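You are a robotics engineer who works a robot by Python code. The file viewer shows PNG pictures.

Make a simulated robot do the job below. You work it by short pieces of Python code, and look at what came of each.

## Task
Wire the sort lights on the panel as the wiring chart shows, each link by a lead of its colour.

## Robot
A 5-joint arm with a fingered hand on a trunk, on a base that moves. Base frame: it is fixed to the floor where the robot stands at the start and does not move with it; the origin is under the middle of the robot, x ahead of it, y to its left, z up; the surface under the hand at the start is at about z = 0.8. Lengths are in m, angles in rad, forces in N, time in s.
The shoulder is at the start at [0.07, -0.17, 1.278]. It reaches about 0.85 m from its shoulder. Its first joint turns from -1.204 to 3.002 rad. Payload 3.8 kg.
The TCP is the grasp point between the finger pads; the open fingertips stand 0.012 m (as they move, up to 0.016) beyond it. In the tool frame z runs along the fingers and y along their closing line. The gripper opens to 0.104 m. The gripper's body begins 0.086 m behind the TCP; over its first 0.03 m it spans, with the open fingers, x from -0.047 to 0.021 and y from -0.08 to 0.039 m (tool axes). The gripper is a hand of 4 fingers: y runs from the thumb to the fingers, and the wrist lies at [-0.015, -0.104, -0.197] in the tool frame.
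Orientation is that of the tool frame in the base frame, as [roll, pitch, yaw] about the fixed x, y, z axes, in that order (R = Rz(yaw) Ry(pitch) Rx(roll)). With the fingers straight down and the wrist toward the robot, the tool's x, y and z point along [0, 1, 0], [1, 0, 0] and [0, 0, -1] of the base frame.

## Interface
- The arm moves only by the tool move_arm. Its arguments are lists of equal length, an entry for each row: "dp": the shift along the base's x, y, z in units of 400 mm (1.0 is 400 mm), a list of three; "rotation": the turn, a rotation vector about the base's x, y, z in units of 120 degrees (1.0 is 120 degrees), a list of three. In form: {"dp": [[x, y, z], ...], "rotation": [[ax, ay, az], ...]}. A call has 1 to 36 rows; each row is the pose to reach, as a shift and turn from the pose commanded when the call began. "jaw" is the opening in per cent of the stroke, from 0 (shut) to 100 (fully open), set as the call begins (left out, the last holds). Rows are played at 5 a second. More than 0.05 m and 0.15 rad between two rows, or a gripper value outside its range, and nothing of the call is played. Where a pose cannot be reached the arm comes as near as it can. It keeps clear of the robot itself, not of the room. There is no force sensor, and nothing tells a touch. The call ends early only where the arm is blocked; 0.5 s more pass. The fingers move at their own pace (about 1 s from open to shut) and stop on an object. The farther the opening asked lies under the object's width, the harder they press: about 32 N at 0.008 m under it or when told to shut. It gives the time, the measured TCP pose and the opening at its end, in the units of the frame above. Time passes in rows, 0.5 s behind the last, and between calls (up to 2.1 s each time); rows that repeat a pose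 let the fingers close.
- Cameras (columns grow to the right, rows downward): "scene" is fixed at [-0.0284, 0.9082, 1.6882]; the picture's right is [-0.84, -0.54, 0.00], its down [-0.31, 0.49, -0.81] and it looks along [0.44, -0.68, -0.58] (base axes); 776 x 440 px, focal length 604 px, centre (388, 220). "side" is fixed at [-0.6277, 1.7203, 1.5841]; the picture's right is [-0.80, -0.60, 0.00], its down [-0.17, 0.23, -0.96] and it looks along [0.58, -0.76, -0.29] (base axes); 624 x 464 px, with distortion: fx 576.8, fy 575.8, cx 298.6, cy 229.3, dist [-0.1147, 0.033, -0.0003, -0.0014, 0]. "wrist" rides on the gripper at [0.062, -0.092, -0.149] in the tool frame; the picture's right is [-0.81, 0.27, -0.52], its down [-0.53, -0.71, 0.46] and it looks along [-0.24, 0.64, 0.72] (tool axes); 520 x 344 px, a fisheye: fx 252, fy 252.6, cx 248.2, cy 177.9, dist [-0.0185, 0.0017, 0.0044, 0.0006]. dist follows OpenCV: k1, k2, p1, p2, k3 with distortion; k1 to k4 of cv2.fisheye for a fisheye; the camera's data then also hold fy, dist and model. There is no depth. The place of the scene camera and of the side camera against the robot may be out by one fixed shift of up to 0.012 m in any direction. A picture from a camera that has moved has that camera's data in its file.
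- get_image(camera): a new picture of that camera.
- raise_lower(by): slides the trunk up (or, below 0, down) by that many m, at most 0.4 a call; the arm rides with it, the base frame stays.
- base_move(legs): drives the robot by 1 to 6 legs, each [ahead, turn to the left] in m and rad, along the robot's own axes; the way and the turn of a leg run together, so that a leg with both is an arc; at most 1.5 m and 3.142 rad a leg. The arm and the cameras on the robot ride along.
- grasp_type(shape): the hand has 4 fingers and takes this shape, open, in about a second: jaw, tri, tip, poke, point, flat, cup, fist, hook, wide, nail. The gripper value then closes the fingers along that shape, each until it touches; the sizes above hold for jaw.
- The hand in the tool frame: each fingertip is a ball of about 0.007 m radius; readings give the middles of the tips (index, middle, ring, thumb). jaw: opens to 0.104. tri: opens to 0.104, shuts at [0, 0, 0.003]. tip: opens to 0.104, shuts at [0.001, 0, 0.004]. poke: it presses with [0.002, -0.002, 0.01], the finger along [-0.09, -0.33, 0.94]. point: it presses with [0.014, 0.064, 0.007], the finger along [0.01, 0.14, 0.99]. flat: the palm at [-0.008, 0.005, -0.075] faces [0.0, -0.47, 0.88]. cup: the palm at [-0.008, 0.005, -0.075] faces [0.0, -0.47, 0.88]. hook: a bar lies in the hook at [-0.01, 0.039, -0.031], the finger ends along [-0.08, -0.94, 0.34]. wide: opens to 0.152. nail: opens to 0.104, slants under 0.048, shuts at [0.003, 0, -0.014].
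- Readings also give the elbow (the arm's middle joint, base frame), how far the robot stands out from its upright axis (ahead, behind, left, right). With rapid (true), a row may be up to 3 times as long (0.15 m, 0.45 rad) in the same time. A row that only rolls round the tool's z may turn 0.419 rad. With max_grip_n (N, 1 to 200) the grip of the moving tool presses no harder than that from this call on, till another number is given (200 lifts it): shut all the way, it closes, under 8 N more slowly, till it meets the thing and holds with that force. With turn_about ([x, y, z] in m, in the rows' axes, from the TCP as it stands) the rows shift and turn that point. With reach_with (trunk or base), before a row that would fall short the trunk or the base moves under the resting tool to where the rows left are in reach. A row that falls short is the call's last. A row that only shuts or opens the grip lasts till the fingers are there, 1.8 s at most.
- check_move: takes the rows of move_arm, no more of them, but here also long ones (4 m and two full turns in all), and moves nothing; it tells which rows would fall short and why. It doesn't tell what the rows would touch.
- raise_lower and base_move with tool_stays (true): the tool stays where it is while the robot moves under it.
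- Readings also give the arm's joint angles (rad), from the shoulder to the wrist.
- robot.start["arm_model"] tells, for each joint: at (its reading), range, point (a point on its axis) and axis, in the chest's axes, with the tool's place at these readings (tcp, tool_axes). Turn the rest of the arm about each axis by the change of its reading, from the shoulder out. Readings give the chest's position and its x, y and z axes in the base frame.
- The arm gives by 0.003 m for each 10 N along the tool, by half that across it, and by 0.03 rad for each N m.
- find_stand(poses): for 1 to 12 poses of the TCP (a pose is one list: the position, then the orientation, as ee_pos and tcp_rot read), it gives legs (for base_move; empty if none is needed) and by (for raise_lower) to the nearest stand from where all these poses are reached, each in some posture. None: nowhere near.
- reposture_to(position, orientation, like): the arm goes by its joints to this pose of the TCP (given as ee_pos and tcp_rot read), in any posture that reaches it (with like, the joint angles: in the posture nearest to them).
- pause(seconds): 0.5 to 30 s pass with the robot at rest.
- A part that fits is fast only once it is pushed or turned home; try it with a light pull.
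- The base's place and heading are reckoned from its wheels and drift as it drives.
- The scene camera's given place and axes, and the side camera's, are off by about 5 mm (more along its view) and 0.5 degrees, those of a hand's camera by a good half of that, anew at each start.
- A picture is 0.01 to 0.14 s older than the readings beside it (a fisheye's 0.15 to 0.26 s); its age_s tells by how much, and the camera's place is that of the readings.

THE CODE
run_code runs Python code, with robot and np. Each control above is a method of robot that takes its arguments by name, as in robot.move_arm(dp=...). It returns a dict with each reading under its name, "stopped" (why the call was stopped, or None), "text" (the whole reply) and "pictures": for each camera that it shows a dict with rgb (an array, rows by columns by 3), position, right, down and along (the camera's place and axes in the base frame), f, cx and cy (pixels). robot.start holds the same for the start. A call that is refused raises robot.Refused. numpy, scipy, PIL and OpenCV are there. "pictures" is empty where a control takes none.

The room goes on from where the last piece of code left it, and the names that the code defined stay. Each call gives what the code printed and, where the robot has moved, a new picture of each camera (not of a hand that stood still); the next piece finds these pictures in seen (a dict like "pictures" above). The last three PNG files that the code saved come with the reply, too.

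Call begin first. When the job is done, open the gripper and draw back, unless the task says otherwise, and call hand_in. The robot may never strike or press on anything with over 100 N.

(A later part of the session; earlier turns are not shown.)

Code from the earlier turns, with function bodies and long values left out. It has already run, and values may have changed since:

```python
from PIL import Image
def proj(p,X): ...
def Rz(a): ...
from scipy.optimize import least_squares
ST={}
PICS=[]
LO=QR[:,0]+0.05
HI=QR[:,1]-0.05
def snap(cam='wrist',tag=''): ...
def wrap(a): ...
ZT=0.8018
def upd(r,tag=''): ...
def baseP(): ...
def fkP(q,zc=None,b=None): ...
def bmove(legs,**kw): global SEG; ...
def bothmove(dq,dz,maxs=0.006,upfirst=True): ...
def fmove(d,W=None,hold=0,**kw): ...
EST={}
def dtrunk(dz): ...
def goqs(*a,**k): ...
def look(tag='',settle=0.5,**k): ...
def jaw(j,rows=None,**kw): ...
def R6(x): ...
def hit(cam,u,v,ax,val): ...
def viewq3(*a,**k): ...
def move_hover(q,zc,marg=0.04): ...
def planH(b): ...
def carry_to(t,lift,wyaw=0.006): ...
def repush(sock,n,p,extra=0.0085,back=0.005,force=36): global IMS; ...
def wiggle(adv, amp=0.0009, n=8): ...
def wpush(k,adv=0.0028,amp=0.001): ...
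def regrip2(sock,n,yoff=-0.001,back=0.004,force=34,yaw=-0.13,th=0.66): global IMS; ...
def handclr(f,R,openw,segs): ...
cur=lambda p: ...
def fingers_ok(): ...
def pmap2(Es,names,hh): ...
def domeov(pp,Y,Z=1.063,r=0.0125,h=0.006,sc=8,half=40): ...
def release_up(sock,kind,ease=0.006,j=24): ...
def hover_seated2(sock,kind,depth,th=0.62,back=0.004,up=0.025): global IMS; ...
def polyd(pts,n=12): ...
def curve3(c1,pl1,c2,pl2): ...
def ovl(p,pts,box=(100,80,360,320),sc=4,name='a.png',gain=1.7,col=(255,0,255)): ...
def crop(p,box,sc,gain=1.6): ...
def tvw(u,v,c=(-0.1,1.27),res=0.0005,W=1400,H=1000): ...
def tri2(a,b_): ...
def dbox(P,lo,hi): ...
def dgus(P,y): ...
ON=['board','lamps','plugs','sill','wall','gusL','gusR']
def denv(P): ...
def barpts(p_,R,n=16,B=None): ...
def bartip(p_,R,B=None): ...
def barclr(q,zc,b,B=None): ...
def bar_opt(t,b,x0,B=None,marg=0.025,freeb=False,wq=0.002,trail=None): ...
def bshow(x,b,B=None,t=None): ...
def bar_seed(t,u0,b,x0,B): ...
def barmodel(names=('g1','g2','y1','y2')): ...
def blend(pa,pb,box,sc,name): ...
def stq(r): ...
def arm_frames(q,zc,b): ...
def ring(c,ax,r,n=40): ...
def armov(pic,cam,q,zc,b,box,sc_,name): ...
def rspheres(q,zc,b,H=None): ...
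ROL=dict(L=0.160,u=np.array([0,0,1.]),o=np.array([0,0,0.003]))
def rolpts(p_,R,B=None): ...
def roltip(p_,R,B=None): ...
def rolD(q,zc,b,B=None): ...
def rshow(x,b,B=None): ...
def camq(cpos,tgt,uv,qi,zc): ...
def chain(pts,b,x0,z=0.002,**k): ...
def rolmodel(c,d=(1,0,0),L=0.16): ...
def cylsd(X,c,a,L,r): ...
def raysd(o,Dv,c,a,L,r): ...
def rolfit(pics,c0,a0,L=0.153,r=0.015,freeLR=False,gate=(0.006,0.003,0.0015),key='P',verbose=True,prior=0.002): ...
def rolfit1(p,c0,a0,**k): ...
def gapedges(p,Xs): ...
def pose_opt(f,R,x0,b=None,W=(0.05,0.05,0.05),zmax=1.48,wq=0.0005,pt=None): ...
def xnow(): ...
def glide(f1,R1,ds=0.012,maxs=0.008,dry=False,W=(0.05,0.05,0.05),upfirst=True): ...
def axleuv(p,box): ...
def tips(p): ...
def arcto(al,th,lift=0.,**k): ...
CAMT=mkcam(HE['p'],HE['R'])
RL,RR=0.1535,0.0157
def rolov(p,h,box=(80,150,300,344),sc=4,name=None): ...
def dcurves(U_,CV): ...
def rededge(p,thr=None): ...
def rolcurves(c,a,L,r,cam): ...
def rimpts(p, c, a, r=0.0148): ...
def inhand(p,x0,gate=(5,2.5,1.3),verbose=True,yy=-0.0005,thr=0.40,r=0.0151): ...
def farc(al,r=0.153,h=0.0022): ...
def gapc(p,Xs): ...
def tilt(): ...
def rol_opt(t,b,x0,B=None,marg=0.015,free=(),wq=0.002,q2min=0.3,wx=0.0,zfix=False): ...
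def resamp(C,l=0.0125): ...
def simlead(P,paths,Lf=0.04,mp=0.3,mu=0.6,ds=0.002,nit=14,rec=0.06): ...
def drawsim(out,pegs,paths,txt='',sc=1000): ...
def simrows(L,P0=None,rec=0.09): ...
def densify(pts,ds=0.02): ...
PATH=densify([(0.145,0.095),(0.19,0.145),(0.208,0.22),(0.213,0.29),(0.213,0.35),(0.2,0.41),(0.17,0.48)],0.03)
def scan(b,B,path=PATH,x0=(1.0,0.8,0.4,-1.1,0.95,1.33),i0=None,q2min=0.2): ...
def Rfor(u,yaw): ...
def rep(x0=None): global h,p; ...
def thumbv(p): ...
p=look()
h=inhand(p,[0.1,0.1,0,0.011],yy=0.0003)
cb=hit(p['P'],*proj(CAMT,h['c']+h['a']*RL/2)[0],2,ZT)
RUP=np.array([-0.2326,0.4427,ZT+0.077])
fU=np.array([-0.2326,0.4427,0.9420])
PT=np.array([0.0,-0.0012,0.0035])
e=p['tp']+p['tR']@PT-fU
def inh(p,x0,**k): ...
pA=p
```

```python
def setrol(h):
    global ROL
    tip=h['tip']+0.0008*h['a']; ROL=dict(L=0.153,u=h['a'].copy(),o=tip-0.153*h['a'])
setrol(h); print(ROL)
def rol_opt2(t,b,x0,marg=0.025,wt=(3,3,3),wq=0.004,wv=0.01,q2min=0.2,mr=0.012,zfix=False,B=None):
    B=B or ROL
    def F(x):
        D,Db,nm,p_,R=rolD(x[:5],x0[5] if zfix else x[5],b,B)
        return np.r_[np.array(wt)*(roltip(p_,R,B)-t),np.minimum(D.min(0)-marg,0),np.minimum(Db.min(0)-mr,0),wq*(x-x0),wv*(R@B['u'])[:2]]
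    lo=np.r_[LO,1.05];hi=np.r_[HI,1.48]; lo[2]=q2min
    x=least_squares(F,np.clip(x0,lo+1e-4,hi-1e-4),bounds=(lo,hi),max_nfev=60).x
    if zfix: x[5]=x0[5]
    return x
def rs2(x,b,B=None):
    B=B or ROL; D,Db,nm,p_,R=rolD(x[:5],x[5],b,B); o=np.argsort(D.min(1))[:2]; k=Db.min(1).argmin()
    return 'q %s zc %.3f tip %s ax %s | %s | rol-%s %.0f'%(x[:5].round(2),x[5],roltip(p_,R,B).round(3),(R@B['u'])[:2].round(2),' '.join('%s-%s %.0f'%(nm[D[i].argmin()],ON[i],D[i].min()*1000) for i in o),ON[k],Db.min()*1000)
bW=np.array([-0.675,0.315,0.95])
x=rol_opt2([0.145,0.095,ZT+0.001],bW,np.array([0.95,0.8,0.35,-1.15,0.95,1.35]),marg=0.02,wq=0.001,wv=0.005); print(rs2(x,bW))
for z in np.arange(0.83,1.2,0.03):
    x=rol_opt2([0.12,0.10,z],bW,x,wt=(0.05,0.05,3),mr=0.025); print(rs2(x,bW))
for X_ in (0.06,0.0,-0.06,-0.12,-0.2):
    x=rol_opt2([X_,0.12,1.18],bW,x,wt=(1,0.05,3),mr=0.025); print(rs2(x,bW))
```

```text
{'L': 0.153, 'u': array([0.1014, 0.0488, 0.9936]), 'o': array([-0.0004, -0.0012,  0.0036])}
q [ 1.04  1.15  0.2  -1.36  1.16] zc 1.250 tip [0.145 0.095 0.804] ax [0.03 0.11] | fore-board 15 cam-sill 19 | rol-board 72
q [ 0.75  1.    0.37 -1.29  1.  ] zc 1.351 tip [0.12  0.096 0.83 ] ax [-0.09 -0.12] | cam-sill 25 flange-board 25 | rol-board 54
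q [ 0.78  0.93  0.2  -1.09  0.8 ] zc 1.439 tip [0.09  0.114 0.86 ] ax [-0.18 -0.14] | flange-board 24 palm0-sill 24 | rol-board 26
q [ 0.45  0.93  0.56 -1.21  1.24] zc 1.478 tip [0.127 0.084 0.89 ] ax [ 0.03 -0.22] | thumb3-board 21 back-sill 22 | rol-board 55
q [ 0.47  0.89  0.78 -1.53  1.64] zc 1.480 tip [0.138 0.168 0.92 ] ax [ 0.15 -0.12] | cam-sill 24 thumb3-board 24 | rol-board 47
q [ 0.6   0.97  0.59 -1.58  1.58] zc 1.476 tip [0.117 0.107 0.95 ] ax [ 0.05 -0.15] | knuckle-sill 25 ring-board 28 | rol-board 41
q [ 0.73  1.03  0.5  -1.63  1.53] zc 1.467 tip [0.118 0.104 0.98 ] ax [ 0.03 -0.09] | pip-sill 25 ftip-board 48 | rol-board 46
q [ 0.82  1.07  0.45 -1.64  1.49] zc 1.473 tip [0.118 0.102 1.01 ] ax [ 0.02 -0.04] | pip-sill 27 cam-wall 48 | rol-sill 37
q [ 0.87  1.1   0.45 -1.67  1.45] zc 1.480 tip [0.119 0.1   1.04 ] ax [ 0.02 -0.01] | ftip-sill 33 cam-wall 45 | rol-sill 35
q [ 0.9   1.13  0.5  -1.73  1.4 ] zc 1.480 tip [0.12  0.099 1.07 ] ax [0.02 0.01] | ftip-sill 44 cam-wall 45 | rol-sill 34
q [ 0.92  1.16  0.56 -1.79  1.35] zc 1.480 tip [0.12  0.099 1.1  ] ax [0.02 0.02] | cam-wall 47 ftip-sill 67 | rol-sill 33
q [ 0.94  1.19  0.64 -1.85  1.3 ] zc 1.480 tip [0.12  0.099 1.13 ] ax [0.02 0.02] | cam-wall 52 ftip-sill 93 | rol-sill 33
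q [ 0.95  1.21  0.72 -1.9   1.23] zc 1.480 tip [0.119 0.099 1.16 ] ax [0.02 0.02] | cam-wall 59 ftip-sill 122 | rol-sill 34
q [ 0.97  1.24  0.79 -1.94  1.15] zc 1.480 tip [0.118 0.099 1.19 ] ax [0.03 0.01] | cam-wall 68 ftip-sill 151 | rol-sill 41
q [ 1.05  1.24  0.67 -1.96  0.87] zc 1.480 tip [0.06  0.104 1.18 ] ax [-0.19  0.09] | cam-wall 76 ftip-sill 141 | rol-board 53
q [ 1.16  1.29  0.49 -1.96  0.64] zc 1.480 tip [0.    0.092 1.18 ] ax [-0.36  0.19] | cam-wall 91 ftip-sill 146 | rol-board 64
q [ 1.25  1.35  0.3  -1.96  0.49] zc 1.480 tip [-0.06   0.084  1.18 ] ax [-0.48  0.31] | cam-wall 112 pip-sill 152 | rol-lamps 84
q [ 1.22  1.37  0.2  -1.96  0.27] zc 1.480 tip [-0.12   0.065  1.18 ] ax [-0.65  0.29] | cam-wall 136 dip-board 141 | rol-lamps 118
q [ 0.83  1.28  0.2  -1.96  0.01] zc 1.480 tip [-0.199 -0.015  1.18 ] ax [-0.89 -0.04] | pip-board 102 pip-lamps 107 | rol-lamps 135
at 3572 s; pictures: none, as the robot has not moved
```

```python
xH=rol_opt2([0.118,0.10,1.18],bW,np.array([0.97,1.24,0.79,-1.94,1.15,1.48]),wv=0.05); print(rs2(xH,bW))
x=xH.copy()
for Y_ in np.arange(0.18,0.9,0.08):
    x=rol_opt2([0.0,Y_,1.18],bW,x,wt=(0.02,1,3),wv=0.1,wq=0.002,q2min=0.15); print(rs2(x,bW))
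print()
for t in ((-0.1,0.7,1.1),(-0.15,0.65,1.0),(-0.2,0.55,0.95),(-0.2,0.45,0.92),(-0.2,0.35,0.92),(-0.25,0.3,0.92)):
    x=rol_opt2(t,bW,x,wt=(0.3,0.3,3),wv=0.1,wq=0.002,q2min=0.15); print(rs2(x,bW), fkP(x[:5],x[5],bW)[1][:,0].round(2))
print(rs2(xnow(),baseP()))
```

```text
q [ 0.96  1.22  0.78 -1.9   1.08] zc 1.480 tip [0.118 0.1   1.18 ] ax [ 0. -0.] | cam-wall 68 ftip-sill 140 | rol-sill 37
q [ 0.94  1.12  0.94 -1.96  1.01] zc 1.480 tip [0.123 0.18  1.18 ] ax [-0.  0.] | cam-wall 84 ftip-sill 138 | rol-sill 31
q [ 0.94  1.01  1.08 -1.96  0.88] zc 1.480 tip [0.124 0.26  1.18 ] ax [-0. -0.] | pip-wall 79 ftip-sill 137 | rol-sill 30
q [ 0.95  0.89  1.21 -1.96  0.74] zc 1.480 tip [0.113 0.34  1.18 ] ax [-0. -0.] | pip-wall 86 ftip-sill 139 | rol-sill 41
q [ 0.96  0.76  1.32 -1.96  0.59] zc 1.480 tip [0.089 0.42  1.18 ] ax [-0. -0.] | pip-wall 110 ftip-sill 146 | rol-board 64
q [ 0.97  0.61  1.41 -1.96  0.43] zc 1.480 tip [0.053 0.5   1.18 ] ax [-0. -0.] | pip-wall 149 ftip-sill 163 | rol-board 86
q [ 0.98  0.45  1.49 -1.95  0.26] zc 1.480 tip [0.003 0.58  1.18 ] ax [-0.  0.] | ftip-sill 194 ring2-wall 195 | rol-sill 150
q [ 1.07  0.31  1.32 -1.82  0.08] zc 1.480 tip [-0.012  0.66   1.18 ] ax [0. 0.] | ftip-sill 206 ring2-wall 210 | rol-sill 165
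q [ 1.2   0.19  1.02 -1.63 -0.06] zc 1.480 tip [-0.025  0.74   1.18 ] ax [0. 0.] | ftip-sill 217 ring2-wall 224 | rol-sill 177
q [ 1.38  0.07  0.63 -1.4  -0.16] zc 1.480 tip [-0.055  0.82   1.18 ] ax [0. 0.] | ftip-sill 243 ring2-wall 258 | rol-sill 208

q [ 1.04  0.15  1.51 -1.96 -0.04] zc 1.385 tip [-0.1  0.7  1.1] ax [-0. -0.] | ring2-sill 242 elbow-lamps 253 | rol-sill 252 [-0.75  0.65 -0.1 ]
q [ 0.67  0.16  1.87 -1.96  0.04] zc 1.386 tip [-0.15  0.65  1.  ] ax [-0. -0.] | elbow-plugs 226 fore-lamps 258 | rol-lamps 259 [-0.73  0.68 -0.1 ]
q [ 0.27  0.25  2.23 -1.96  0.26] zc 1.412 tip [-0.2   0.55  0.95] ax [-0. -0.] | ring2-lamps 198 elbow-plugs 219 | rol-lamps 223 [-0.61  0.79 -0.1 ]
q [-0.01  0.48  2.36 -1.96  0.76] zc 1.424 tip [-0.2   0.45  0.92] ax [ 0. -0.] | ring2-lamps 146 ring-plugs 165 | rol-plugs 170 [-0.25  0.96 -0.1 ]
q [-0.29  0.65  2.32 -1.96  1.38] zc 1.480 tip [-0.201  0.352  0.92 ] ax [ 0.01 -0.01] | dip-plugs 101 pip-lamps 147 | rol-plugs 107 [ 0.24  0.96 -0.11]
q [-0.51  0.71  2.46 -1.96  1.54] zc 1.480 tip [-0.244  0.306  0.92 ] ax [ 0.01 -0.02] | dip-plugs 125 pip-lamps 190 | rol-plugs 139 [ 0.27  0.96 -0.12]
q [ 0.41  0.64  1.   -1.54  1.47] zc 1.448 tip [-0.233  0.447  0.806] ax [0.   0.02] | pip-plugs 149 cam-lamps 185 | rol-plugs 187
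at 3572 s; pictures: none, as the robot has not moved
```

```python
def tipnow():
    x=xnow(); return roltip(*fkP(x[:5],x[5]))
def runx(xs,maxs=0.012,dl=0.02,upfirst=True):
    i=0
    while i<len(xs):
        j=i
        while j<len(xs) and abs(xs[j][5]-ST['cp'][2])<0.006: j+=1
        if j>i+1: goqs([x[:5] for x in xs[i:j]],dl=dl,da=0.07,minc=None); i=j
        else: bothmove(xs[i][:5]-ST['q'],xs[i][5]-ST['cp'][2],maxs,upfirst); i+=1
b=baseP(); x=xnow(); t0_=tipnow(); xs=[]
tC=np.r_[b[:2]+Rz(b[2])[:2,:2]@[0.26,-0.35],0.93]
for t in densify([t0_,t0_+[0,0,0.06],t0_+[-0.02,0.02,0.115],tC],0.03)[1:]:
    x=rol_opt2(t,b,x,wv=0.1,wq=0.002); xs.append(x); print(rs2(x,b))
XC=xs
```

```text
q [ 0.37  0.65  1.11 -1.58  1.42] zc 1.460 tip [-0.233  0.447  0.834] ax [0. 0.] | pip-plugs 150 knuckle-lamps 194 | rol-plugs 189
q [ 0.38  0.66  1.12 -1.63  1.44] zc 1.480 tip [-0.233  0.447  0.863] ax [-0. -0.] | pip-plugs 153 knuckle-lamps 195 | rol-plugs 189
q [ 0.43  0.66  1.15 -1.8   1.58] zc 1.480 tip [-0.241  0.456  0.889] ax [-0. -0.] | pip-plugs 173 cam-lamps 201 | rol-plugs 201
q [ 0.46  0.66  1.2  -1.96  1.68] zc 1.480 tip [-0.251  0.465  0.914] ax [-0.01 -0.01] | pip-plugs 197 cam-lamps 209 | rol-plugs 214
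q [ 0.3   0.68  1.48 -1.96  1.5 ] zc 1.480 tip [-0.273  0.477  0.921] ax [-0.02 -0.04] | pip-plugs 219 pip-lamps 238 | rol-plugs 238
q [ 0.16  0.68  1.69 -1.96  1.43] zc 1.480 tip [-0.299  0.489  0.922] ax [-0.01 -0.08] | pip-plugs 249 pip-lamps 261 | rol-plugs 266
q [ 0.04  0.69  1.87 -1.96  1.4 ] zc 1.480 tip [-0.325  0.501  0.923] ax [ 0.   -0.09] | pip-plugs 279 pip-lamps 289 | rol-plugs 294
q [-0.07  0.7   2.01 -1.96  1.39] zc 1.480 tip [-0.351  0.513  0.925] ax [ 0.02 -0.1 ] | pip-plugs 308 pip-lamps 318 | rol-plugs 323
q [-0.16  0.71  2.14 -1.96  1.4 ] zc 1.480 tip [-0.377  0.525  0.926] ax [ 0.03 -0.09] | pip-plugs 336 pip-lamps 347 | rol-plugs 351
q [-0.25  0.71  2.24 -1.96  1.42] zc 1.480 tip [-0.403  0.537  0.927] ax [ 0.03 -0.08] | pip-plugs 362 pip-lamps 375 | rol-plugs 378
q [-0.33  0.72  2.33 -1.96  1.44] zc 1.480 tip [-0.429  0.549  0.928] ax [ 0.03 -0.06] | pip-plugs 388 pip-lamps 402 | rol-plugs 406
q [-0.4   0.71  2.41 -1.96  1.45] zc 1.480 tip [-0.455  0.562  0.929] ax [ 0.02 -0.04] | pip-plugs 412 pip-lamps 427 | rol-plugs 434
q [-0.43  0.69  2.46 -1.96  1.35] zc 1.480 tip [-0.481  0.574  0.929] ax [-0.03 -0.04] | pip-plugs 432 pip-lamps 446 | rol-plugs 461
at 3572 s; pictures: none, as the robot has not moved
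```

```python
runx(XC[:4]); rep()
runx(XC[4:-1]+[np.r_[-0.5,0.71,2.44,-1.95,1.52,1.48]]); rep(); print(rs2(xnow(),baseP())); print(p['ok'])
```

```text
w 0.0227 [  9.4  17.5   3.9  -8.   17.1   4.4  -1.4 -23.2   2.6] f [-0.2503  0.4653  1.069 ] tilt [ 0.2 -0.4] zc 1.4816
  inhand pitch 0.095 side 0.051 across -0.4 top 12.9 r 15.1 | n 116 med 0.16 | tip tool [0.0141 0.0066 0.1553] world [-0.2536  0.4642  0.9164] axis [-0.019 -0.008 -1.   ]
w 0.0227 [  9.4  17.5   3.9  -8.   17.1   4.4  -1.4 -23.2   2.6] f [-0.4918  0.5618  1.0685] tilt [-0.1 -0.4] zc 1.4810
  inhand pitch 0.091 side 0.045 across -0.1 top 13.6 r 15.1 | n 110 med 0.14 | tip tool [0.0137 0.0057 0.1546] world [-0.4965  0.5559  0.9168] axis [-0.03  -0.038 -0.999]
q [-0.5   0.71  2.44 -1.94  1.52] zc 1.481 tip [-0.496  0.556  0.916] ax [-0.02 -0.03] | pip-plugs 431 pip-lamps 457 | rol-plugs 464
True
at 3585 s; pictures: scene, wrist, side
```

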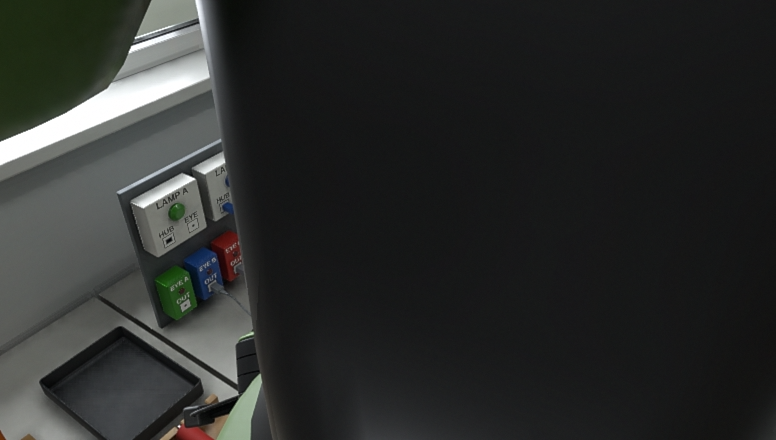

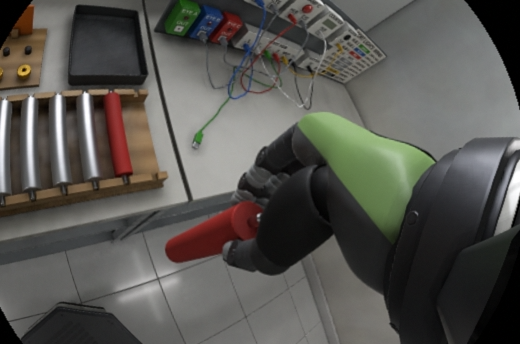

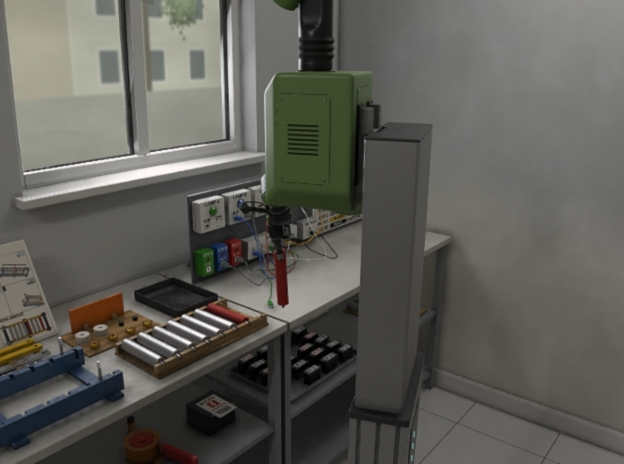

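```python
BR=baseP().copy(); print('red thing on floor at',hit(PICS[478]['P'],500,92,2,0.03))
def bstep(l,a):
    bmove([[l,a]]); EST.clear(); rep(); print('  base',baseP().round(4),p['ok'])
S_=bW[:2]-0.25*np.array([np.cos(bW[2]),np.sin(bW[2])]); v=baseP()[:2]-S_; a=np.arctan2(v[1],v[0]); print(S_,a)
bstep(0,0.55); v=baseP()[:2]-S_; a=np.arctan2(v[1],v[0]); bstep(0,wrap(a-baseP()[2]))
bstep(-0.35,0)
```

```text
red thing on floor at [-1.97    0.2683  0.03  ]
[-0.8204  0.1116] 1.6184731078207002
w 0.0227 [  9.4  17.5   3.9  -9.3  15.9   4.6   0.2 -22.6   3.5] f [-0.4174  0.7784  1.0683] tilt [ 0.2 -0.3] zc 1.4820
  inhand pitch 0.096 side 0.053 across -0.3 top 12.6 r 15.1 | n 117 med 0.16 | tip tool [0.0144 0.0068 0.1555] world [-0.4171  0.7713  0.9155] axis [ 0.002 -0.045 -0.999]
  base [-0.8503  0.792   0.9369] True
localize: too few 0
w 0.0227 [  9.4  17.5   3.9  -9.3  15.9   4.6   0.2 -22.6   3.5] f [-0.5028  1.0516  1.0682] tilt [-0.  -0.4] zc 1.4813
  inhand pitch 0.093 side 0.046 across -0.1 top 13.0 r 15.0 | n 106 med 0.18 | tip tool [0.0141 0.0058 0.1552] world [-0.4986  1.0453  0.9159] axis [ 0.027 -0.04  -0.999]
  base [-0.8497  0.7913  1.6122] False
localize: too few 0
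w 0.0227 [  9.4  17.5   3.9  -8.9  15.6   3.9   0.2 -22.6   3.5] f [-0.4912  0.7084  1.0684] tilt [ 0.9 -0.4] zc 1.4821
  inhand pitch 0.088 side 0.047 across 0.1 top 11.8 r 15.0 | n 103 med 0.15 | tip tool [0.0136 0.0061 0.1565] world [-0.4864  0.7015  0.9149] axis [ 0.032 -0.045 -0.998]
  base [-0.8358  0.4471  1.6191] False
at 3594 s; pictures: scene, wrist, side
```

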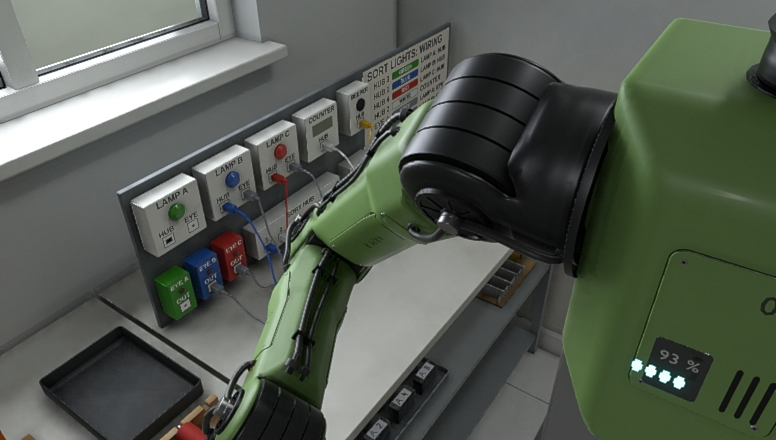

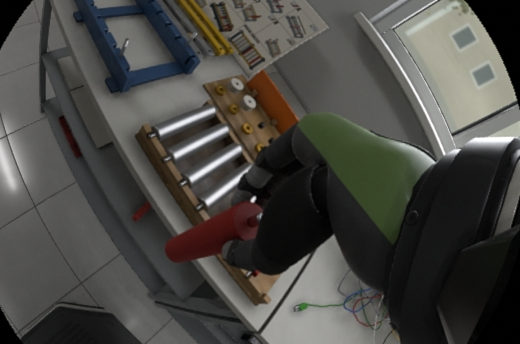

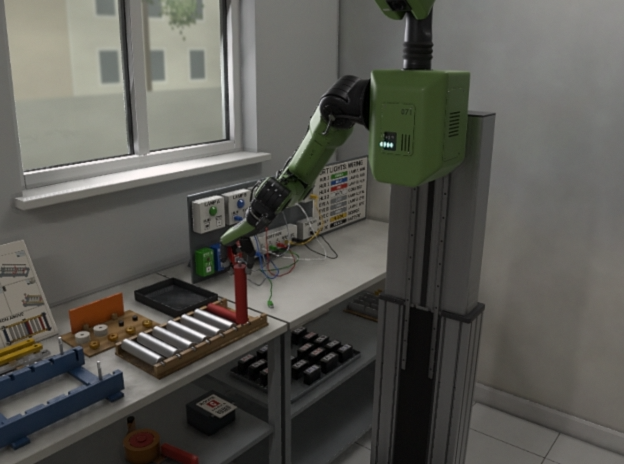

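```python
b=baseP(); bstep((S_-b[:2])@[np.cos(b[2]),np.sin(b[2])],0)
bstep(0,wrap(0.95-baseP()[2])); rep(); print(baseP()); Image.fromarray(np.hstack([crop(pA,(200,185,280,270),10),crop(p,(200,185,280,270),10)])).save('a.png')
```

```text
w 0.0228 [  7.9  16.7   3.6  -8.7  18.1   4.8  -1.9 -22.8   3. ] f [-0.4764  0.3854  1.0678] tilt [ 1.  -0.4] zc 1.4821
  inhand pitch 0.093 side 0.041 across -0.5 top 11.9 r 14.5 | n 98 med 0.15 | tip tool [0.0138 0.0051 0.1563] world [-0.473   0.3782  0.9144] axis [ 0.021 -0.044 -0.999]
  base [-0.826   0.1296  1.6026] True
w 0.0227 [  7.9  16.7   3.6  -8.7  15.9   4.7  -1.4 -23.4   2.9] f [-0.3946  0.1213  1.0684] tilt [ 0.2 -0.3] zc 1.4817
  inhand pitch 0.095 side 0.047 across -0.5 top 12.7 r 14.9 | n 107 med 0.14 | tip tool [0.0141 0.0059 0.1555] world [-0.3948  0.1138  0.9158] axis [-0.    -0.046 -0.999]
  base [-0.8282  0.1289  0.9499] True
w 0.0227 [  7.9  16.7   3.6  -8.7  15.9   4.7  -1.4 -23.4   2.9] f [-0.3945  0.1215  1.0685] tilt [ 0.1 -0.4] zc 1.4800
  inhand pitch 0.094 side 0.045 across -0.4 top 12.9 r 14.8 | n 110 med 0.11 | tip tool [0.014  0.0056 0.1553] world [-0.395   0.1139  0.9161] axis [-0.002 -0.047 -0.999]
[-0.8282  0.1289  0.9503]
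at 3600 s; pictures: scene, wrist, side, a.png
```

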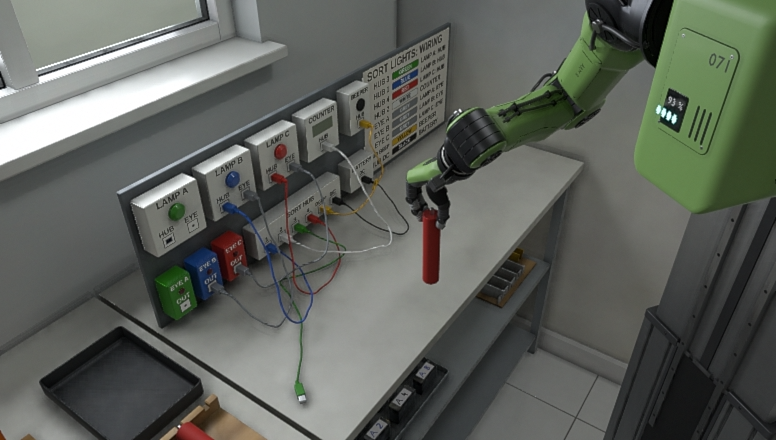

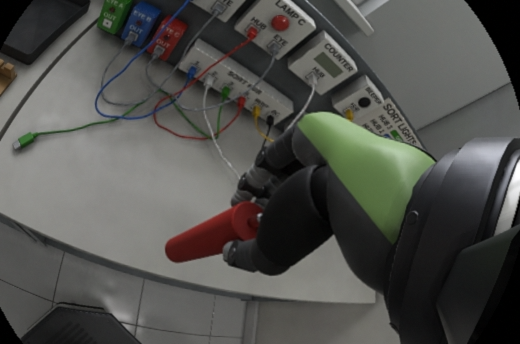

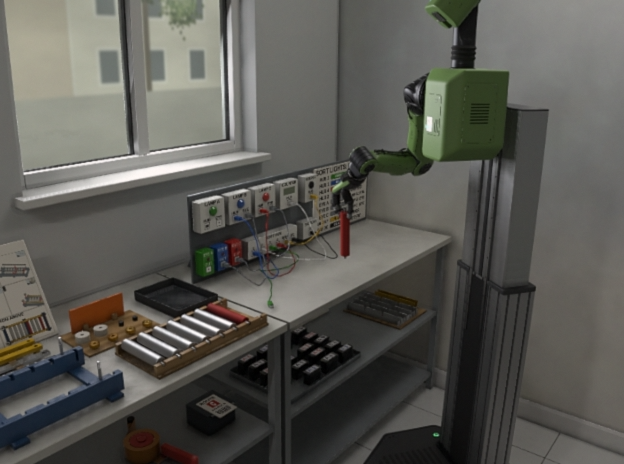

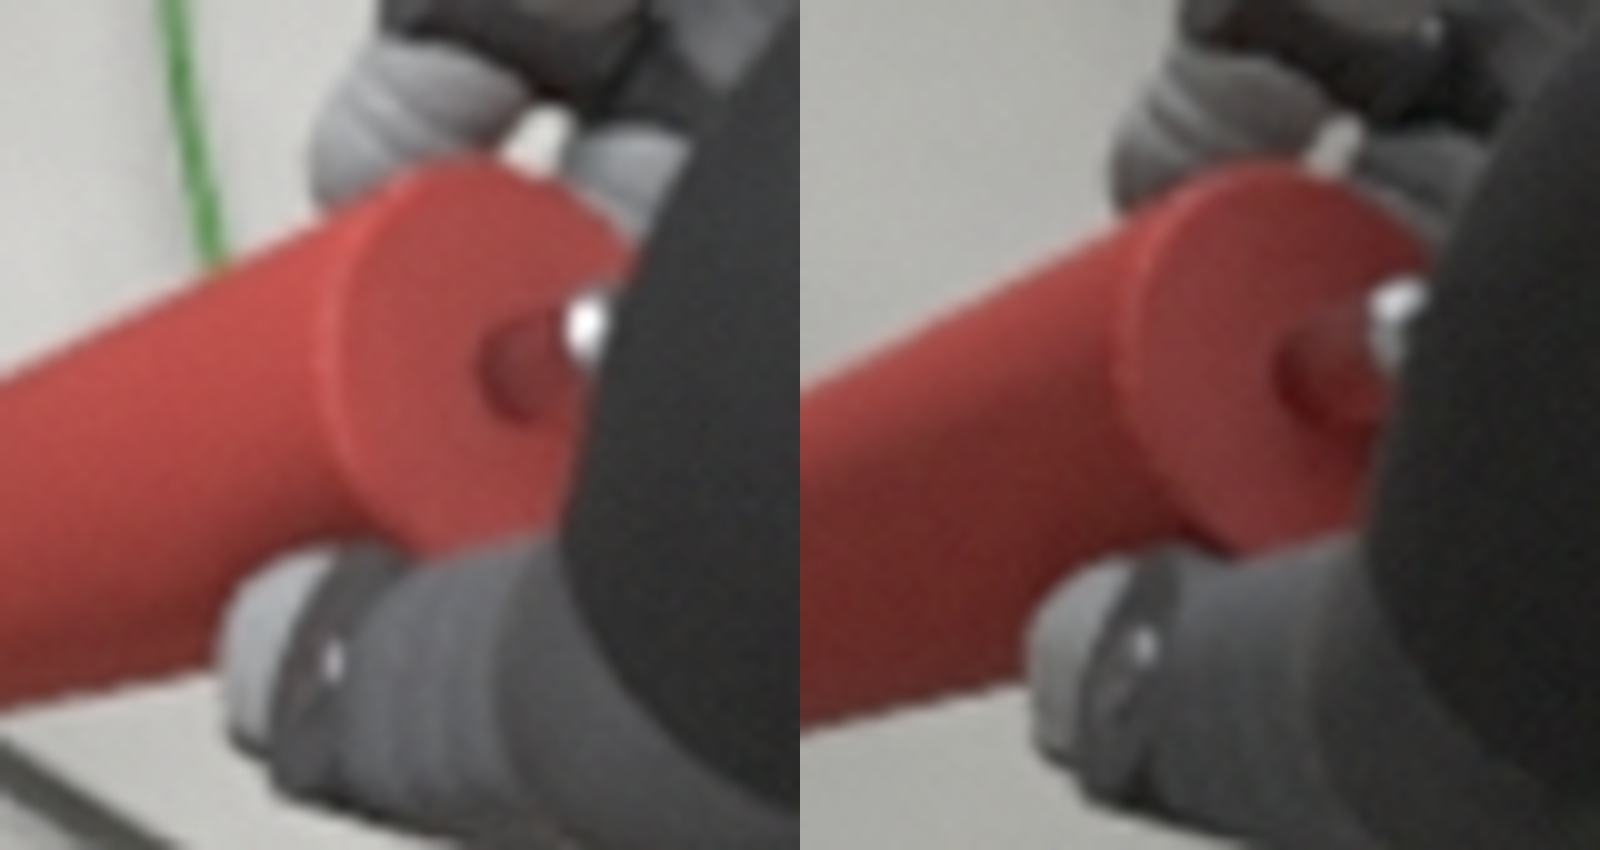

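```python
setrol(h); b=baseP()
print(' '*22,' '.join('%3d'%(y*100) for y in PATH[:,1]))
for hh in (0.86,0.89,0.92,0.95):
    for X_ in (-0.675,-0.668):
        bb=(X_,b[1]+(X_-b[0])*np.tan(hh),hh); o,xs=scan(bb,ROL); print('%.3f %.3f %.2f     '%bb,' '.join('%3d'%v for v in o))
```

```text
9  11  13  16  19  22  25  28  31  34  36  39  42  45  48
-0.675 0.307 0.86       16  15  12  11  11   9   9   8   6   3   2   1   1   3  19
-0.668 0.315 0.86       18  17  14  14  13  12  12  11  10   8   7   6   6   7  19
-0.675 0.318 0.89       14  13  11  10  10  10  10   9   8   6   5   4   4   5  19
-0.668 0.327 0.89       15  15  13  13  13  12  13  12  11  10   9   9   9  10  18
-0.675 0.330 0.92       12  11   9   9   9   9  10  10  10   9   8   8   7   9  19
-0.668 0.339 0.92       12  12  10  10  11  11  12  12  12  11  11  11  11  13  19
-0.675 0.343 0.95        8   7   6   6   7   8   9  10  10  10  10  10   9  11  19
-0.668 0.353 0.95        9   8   6   7   8   9  11  12  12  12  12  12  12  15  19
at 3600 s; pictures: none, as the robot has not moved
```

```python
bstep(0,wrap(0.905-baseP()[2])); b=baseP()
bstep((-0.668-b[0])/np.cos(b[2])-0.04,0); rep(); b=baseP(); print(b,rs2(xnow(),b))
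ang=b[2]+np.radians(22.5+45*np.arange(9)); oc=np.c_[b[0]+0.27*np.cos(ang),b[1]+0.27*np.sin(ang)]
s=snap('side'); Image.fromarray(crop(s,(250,300,550,464),5)).save('b.png')
Image.fromarray(crop(p,(0,0,520,344),3)).save('a.png')
```

```text
w 0.0223 [  9.6  16.9   4.5  -8.7  15.9   4.7  -0.3 -23.3   2.9] f [-0.3953  0.1017  1.0689] tilt [-0.1 -0.4] zc 1.4816
  inhand pitch 0.091 side 0.054 across 0.2 top 12.7 r 14.9 | n 109 med 0.11 | tip tool [0.014  0.007  0.1555] world [-0.395   0.0937  0.9163] axis [ 0.002 -0.053 -0.999]
  base [-0.8289  0.1314  0.9024] True
w 0.0221 [  9.   16.2   4.1  -8.7  15.9   4.7  -0.3 -23.3   2.9] f [-0.2575  0.2766  1.0684] tilt [-0.9 -0.4] zc 1.4822
  inhand pitch 0.085 side 0.046 across 0.5 top 12.9 r 14.9 | n 109 med 0.18 | tip tool [0.0134 0.0058 0.1554] world [-0.2587  0.2682  0.916 ] axis [-0.009 -0.058 -0.998]
  base [-0.6908  0.3054  0.9004] True
w 0.0221 [  9.   16.2   4.1  -8.7  15.9   4.7  -0.3 -23.3   2.9] f [-0.2578  0.2761  1.0684] tilt [-0.2 -0.4] zc 1.4819
  inhand pitch 0.084 side 0.045 across 0.5 top 12.9 r 14.9 | n 108 med 0.14 | tip tool [0.0134 0.0057 0.1554] world [-0.259   0.2678  0.916 ] axis [-0.009 -0.058 -0.998]
[-0.6908  0.3054  0.9006] q [-0.5   0.71  2.44 -1.94  1.52] zc 1.482 tip [-0.259  0.268  0.916] ax [-0.01 -0.05] | dip-plugs 135 pip-lamps 203 | rol-plugs 153
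at 3604 s; pictures: scene, wrist, side, b.png, a.png
```

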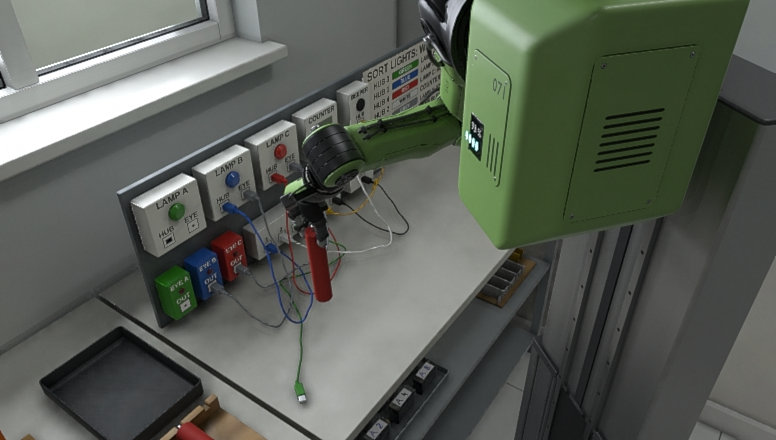

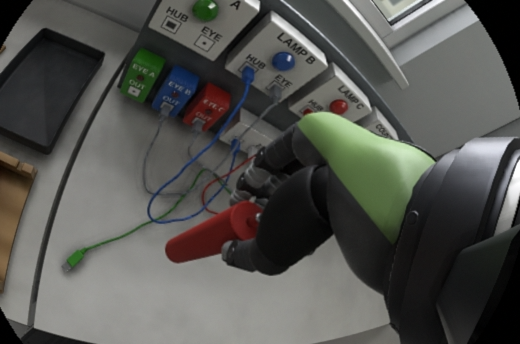

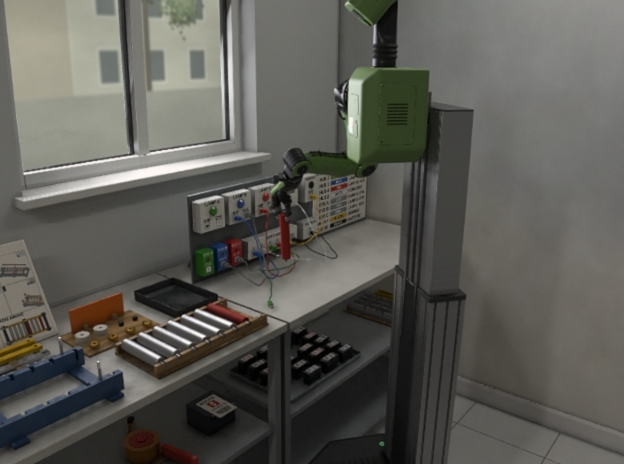

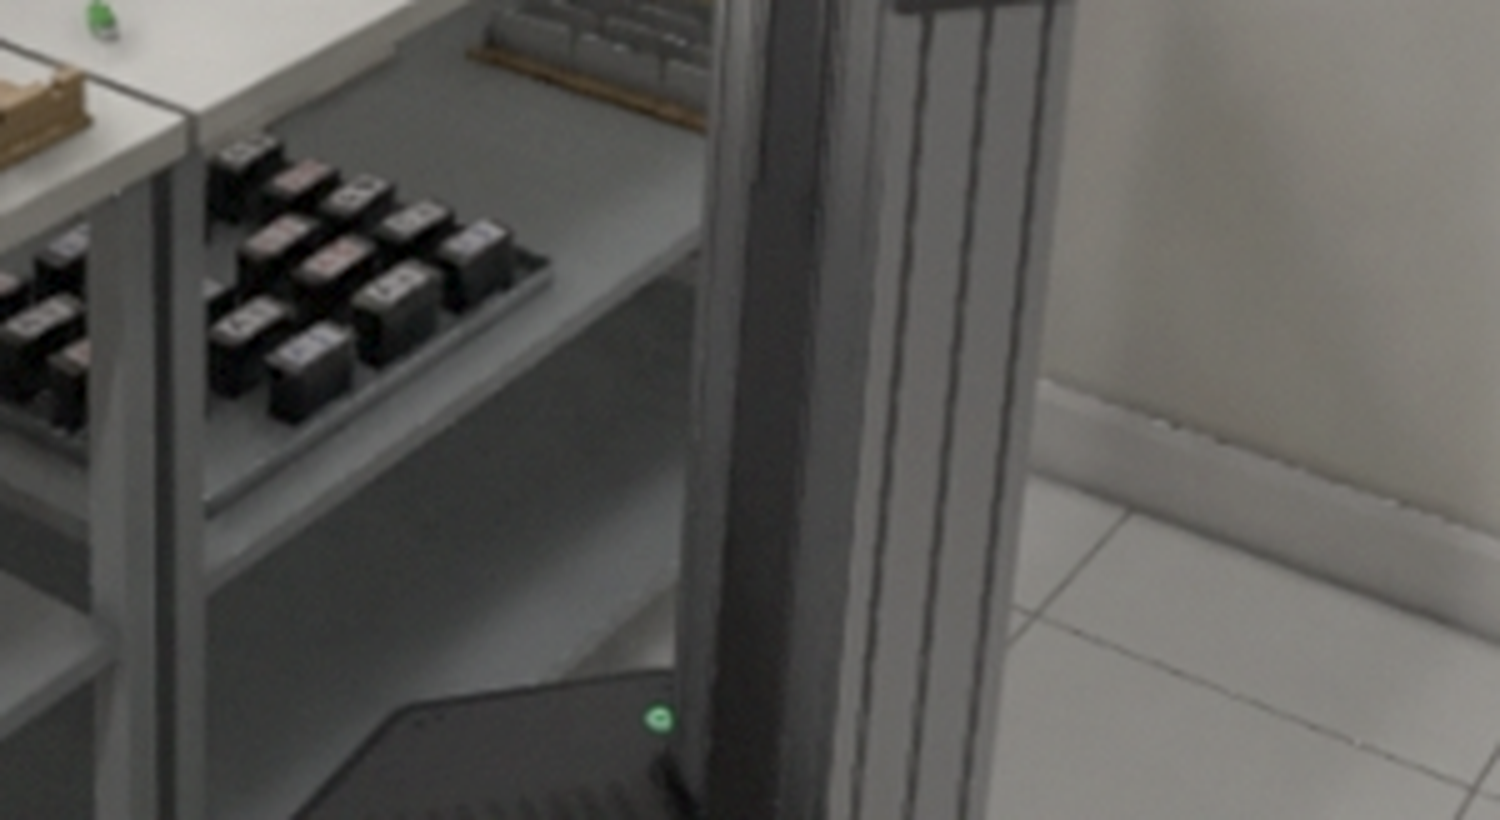

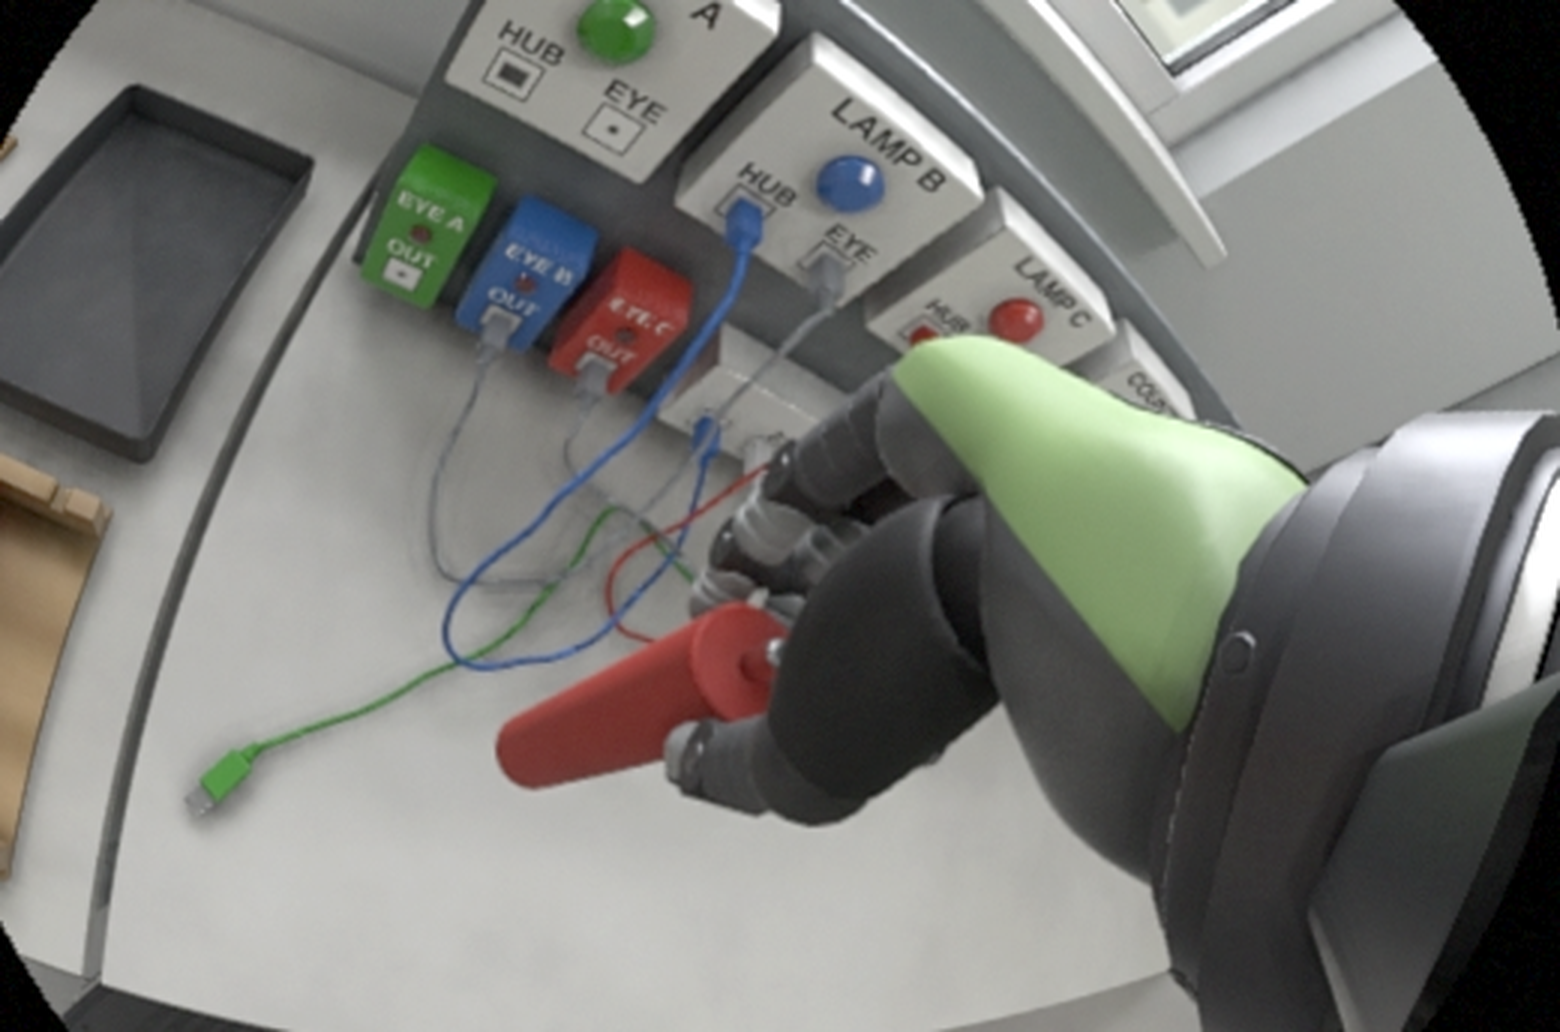

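```python
bstep(0.033,0)
for i in range(3): p=look(); jaw(0,rows=1)
rep(); bW=baseP().copy(); setrol(h); print(bW)
print(' '.join('%3d'%(y*100) for y in PATH[:,1]))
for q2 in (0.2,0.1): o,xs=scan(bW,ROL,q2min=q2); print(' '.join('%3d'%v for v in o))
for x in xs: print(rs2(x,bW))
s=snap('side'); Image.fromarray(crop(s,(250,380,450,464),6)).save('b.png')
```

```text
w 0.0222 [  9.   16.2   4.1  -8.7  15.9   4.7  -0.3 -23.3   2.9] f [-0.2386  0.3004  1.0687] tilt [ 1.1 -0.4] zc 1.4818
  inhand pitch 0.081 side 0.043 across 0.7 top 13.5 r 14.9 | n 108 med 0.18 | tip tool [0.0129 0.0054 0.1548] world [-0.2401  0.2919  0.9169] axis [-0.011 -0.06  -0.998]
  base [-0.6709  0.3314  0.9001] True
loc n=17 med=0.07 max=0.17 dcam [ 0.8  0.5 -0.3] seg [-0.8333 -0.0352 -0.073 ]
loc n=17 med=0.06 max=0.19 dcam [ 1.   1.7 -0. ] seg [-0.8329 -0.0349 -0.0728]
loc n=17 med=0.07 max=0.19 dcam [0.5 1.  0. ] seg [-0.8327 -0.0348 -0.0726]
w 0.0228 [  7.7  16.8   3.9  -8.7  15.9   4.7  -0.3 -23.3   2.9] f [-0.2381  0.301   1.0685] tilt [ 0.1 -0.4] zc 1.4806
  inhand pitch 0.088 side 0.050 across 0.2 top 13.1 r 15.0 | n 105 med 0.14 | tip tool [0.0135 0.0064 0.1551] world [-0.2385  0.2926  0.9163] axis [-0.004 -0.056 -0.998]
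[-0.6707  0.3306  0.9008]
  9  11  13  16  19  22  25  28  31  34  36  39  42  45  48
 14  13  11  11  11  11  12  12  11   9   9   9   8  10  19
 19  19  16  15  15  14  14  13  12  10  10  10  11  13  19
q [ 1.13  1.12  0.1  -1.17  0.85] zc 1.262 tip [0.145 0.095 0.803] ax [-0.03  0.11] | fore-board 20 cam-sill 20 | rol-board 78
q [ 1.11  1.08  0.1  -1.1   0.88] zc 1.275 tip [0.165 0.117 0.803] ax [0.01 0.1 ] | fore-board 19 cam-sill 20 | rol-wall 75
q [ 1.08  1.04  0.1  -1.04  0.93] zc 1.288 tip [0.184 0.139 0.803] ax [0.06 0.1 ] | fore-board 18 flange-sill 19 | rol-wall 56
q [ 1.07  1.    0.1  -1.    0.94] zc 1.300 tip [0.195 0.165 0.803] ax [0.08 0.11] | fore-board 17 flange-sill 18 | rol-wall 46
q [ 1.07  0.96  0.1  -0.96  0.94] zc 1.310 tip [0.202 0.194 0.803] ax [0.09 0.12] | fore-board 16 flange-sill 18 | rol-wall 39
q [ 1.07  0.93  0.1  -0.95  1.01] zc 1.316 tip [0.208 0.223 0.803] ax [0.11 0.16] | fore-board 16 cam-sill 17 | rol-wall 34
q [ 1.08  0.9   0.1  -0.95  1.05] zc 1.320 tip [0.21  0.252 0.803] ax [0.12 0.19] | cam-sill 15 fore-board 15 | rol-wall 32
q [ 1.09  0.87  0.1  -0.96  1.09] zc 1.320 tip [0.212 0.281 0.803] ax [0.13 0.22] | cam-sill 14 fore-board 15 | rol-gusL 25
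q [ 1.11  0.84  0.1  -0.98  1.12] zc 1.317 tip [0.213 0.311 0.803] ax [0.13 0.26] | cam-sill 12 fore-board 15 | rol-gusL 6
q [ 1.14  0.82  0.1  -1.    1.15] zc 1.310 tip [0.213 0.34  0.803] ax [0.13 0.29] | cam-sill 11 fore-board 15 | rol-gusL 7
q [ 1.16  0.79  0.1  -1.    1.14] zc 1.308 tip [0.208 0.369 0.803] ax [0.11 0.31] | cam-sill 11 fore-board 14 | rol-gusL 24
q [ 1.17  0.76  0.1  -0.99  1.09] zc 1.309 tip [0.202 0.398 0.803] ax [0.08 0.32] | cam-sill 11 fore-board 14 | rol-wall 39
q [ 1.16  0.71  0.1  -0.91  0.9 ] zc 1.323 tip [0.193 0.426 0.804] ax [0.04 0.27] | fore-board 14 pip-wall 15 | rol-wall 47
q [ 1.22  0.68  0.1  -0.96  0.83] zc 1.304 tip [0.181 0.453 0.803] ax [-0.01  0.27] | fore-board 15 pip-wall 18 | rol-wall 57
q [ 1.21  0.6   0.13 -0.87  0.38] zc 1.312 tip [0.17  0.48  0.803] ax [-0.03  0.09] | fore-board 20 pip-wall 25 | rol-wall 64
at 3609 s; pictures: scene, wrist, side, b.png
```

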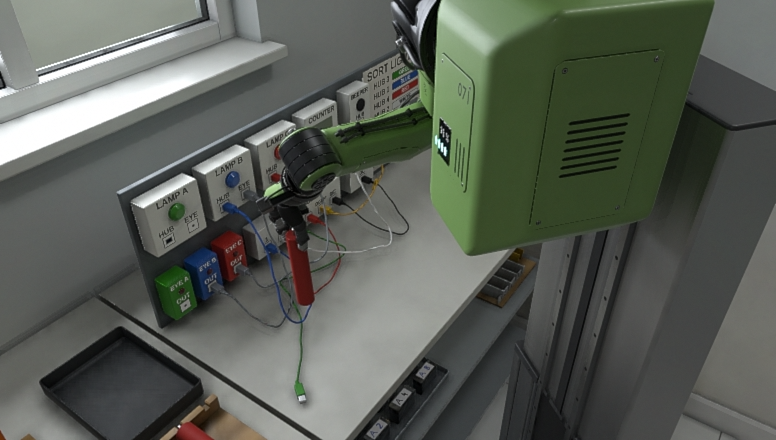

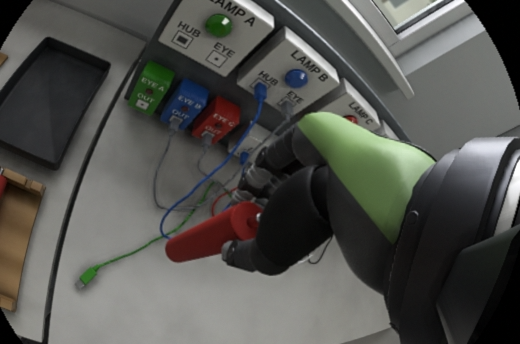

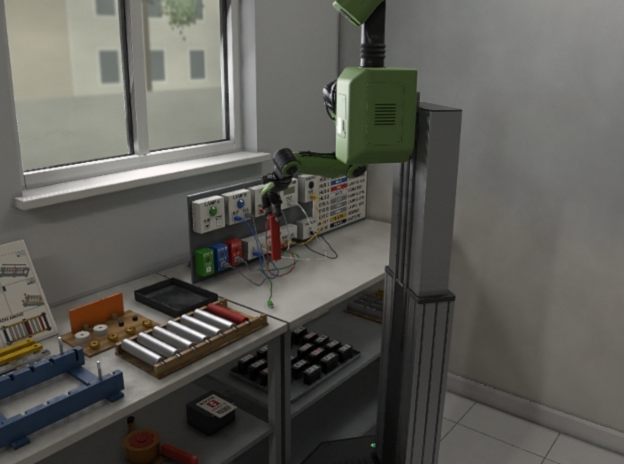

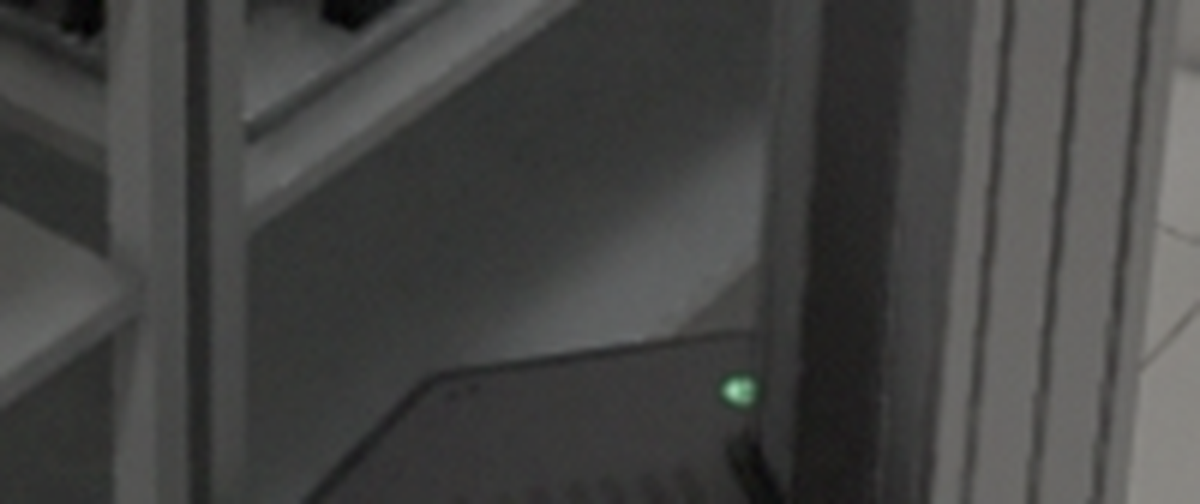

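```python
def lean_opt(t,x0,lean,b=None):
    b=baseP() if b is None else b
    def F(x):
        p_,R=fkP(x[:5],x0[5],b); g=R.T@[0,0,-1.]; return np.r_[0.3*(roltip(p_,R)-t),0.3*(ROL['u'][0]-g[0]-lean),0.03*(ROL['u'][1]-g[1]),0.003*(x-x0[:5])]
    return np.r_[least_squares(F,np.clip(x0[:5],LO+1e-3,HI-1e-3),bounds=(LO,HI)).x,x0[5]]
xC=xnow(); xs=[]; x=xC
for ln in (0.1,0.2,0.3):
    x=lean_opt(np.array([-0.26,0.36,0.90]),x,ln); xs.append(x); print(rs2(x,bW),(fkP(x[:5])[1].T@[0,0,-1.]).round(2))
```

```text
q [-0.61  0.7   2.45 -1.58  1.39] zc 1.481 tip [-0.26  0.36  0.9 ] ax [-0.03  0.1 ] | pip-plugs 130 pip-lamps 201 | rol-plugs 157 [-0.01  0.07  1.  ]
q [-0.76  0.85  2.46 -1.43  1.69] zc 1.481 tip [-0.26  0.36  0.9 ] ax [-0.01  0.2 ] | pip-plugs 128 pip-lamps 203 | rol-plugs 155 [-0.11  0.08  0.99]
q [-0.88  0.98  2.45 -1.36  2.06] zc 1.481 tip [-0.259  0.361  0.9  ] ax [0.   0.31] | pip-plugs 125 pip-lamps 204 | rol-plugs 154 [-0.21  0.13  0.97]
at 3609 s; pictures: none, as the robot has not moved
```

```python
for x in xs: runx([x]); rep()
for i in range(2): dtrunk(-0.012); dtrunk(0.012)
upd(robot.pause(seconds=5),'pause'); rep()
runx([xs[0]]); rep()
```

```text
w 0.0229 [  7.7  16.8   3.9  -9.3  16.2   4.3  -0.8 -22.8   3.3] f [-0.2548  0.3444  1.0529] tilt [ 0.1 -0.3] zc 1.4806
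  inhand pitch 0.066 side 0.046 across -0.3 top 12.9 r 14.7 | n 102 med 0.18 | tip tool [0.0097 0.0057 0.1556] world [-0.2594  0.3552  0.9008] axis [-0.03   0.073 -0.997]
w 0.0229 [  7.7  16.8   3.9  -8.9  16.    4.1  -0.4 -23.2   3.5] f [-0.257   0.3302  1.0513] tilt [ 0.1 -0.4] zc 1.4806
  inhand pitch 0.037 side 0.051 across 0.5 top 14.1 r 14.7 | n 101 med 0.14 | tip tool [0.0061 0.0065 0.1546] world [-0.2591  0.3532  0.9017] axis [-0.014  0.149 -0.989]
w 0.0227 [  9.9  17.    4.5  -8.7  17.4   3.9  -0.4 -23.2   3.5] f [-0.2596  0.3132  1.0461] tilt [ 0.2 -0.5] zc 1.4806
  inhand pitch 0.020 side 0.049 across 0.9 top 14.3 r 14.7 | n 98 med 0.17 | tip tool [0.0039 0.0062 0.1544] world [-0.2624  0.3515  0.8999] axis [-0.02   0.248 -0.969]
w 0.0223 [  9.2  16.6   3.8  -8.8  16.4   4.3  -0.3 -23.4   3.6] f [-0.2598  0.3136  1.0457] tilt [ 0.1 -0.4] zc 1.4801
  inhand pitch 0.019 side 0.044 across 1.3 top 13.8 r 14.7 | n 97 med 0.17 | tip tool [0.0042 0.0054 0.1551] world [-0.2633  0.3525  0.899 ] axis [-0.025  0.249 -0.968]
w 0.0223 [  9.2  16.6   3.8  -8.8  16.4   4.3  -0.3 -23.4   3.6] f [-0.2553  0.3453  1.0534] tilt [ 0.2 -0.2] zc 1.4816
  inhand pitch 0.051 side 0.040 across 0.7 top 12.9 r 14.6 | n 100 med 0.14 | tip tool [0.0084 0.0049 0.1557] world [-0.2606  0.3559  0.9012] axis [-0.035  0.066 -0.997]
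at 3627 s; pictures: scene, wrist, side
```

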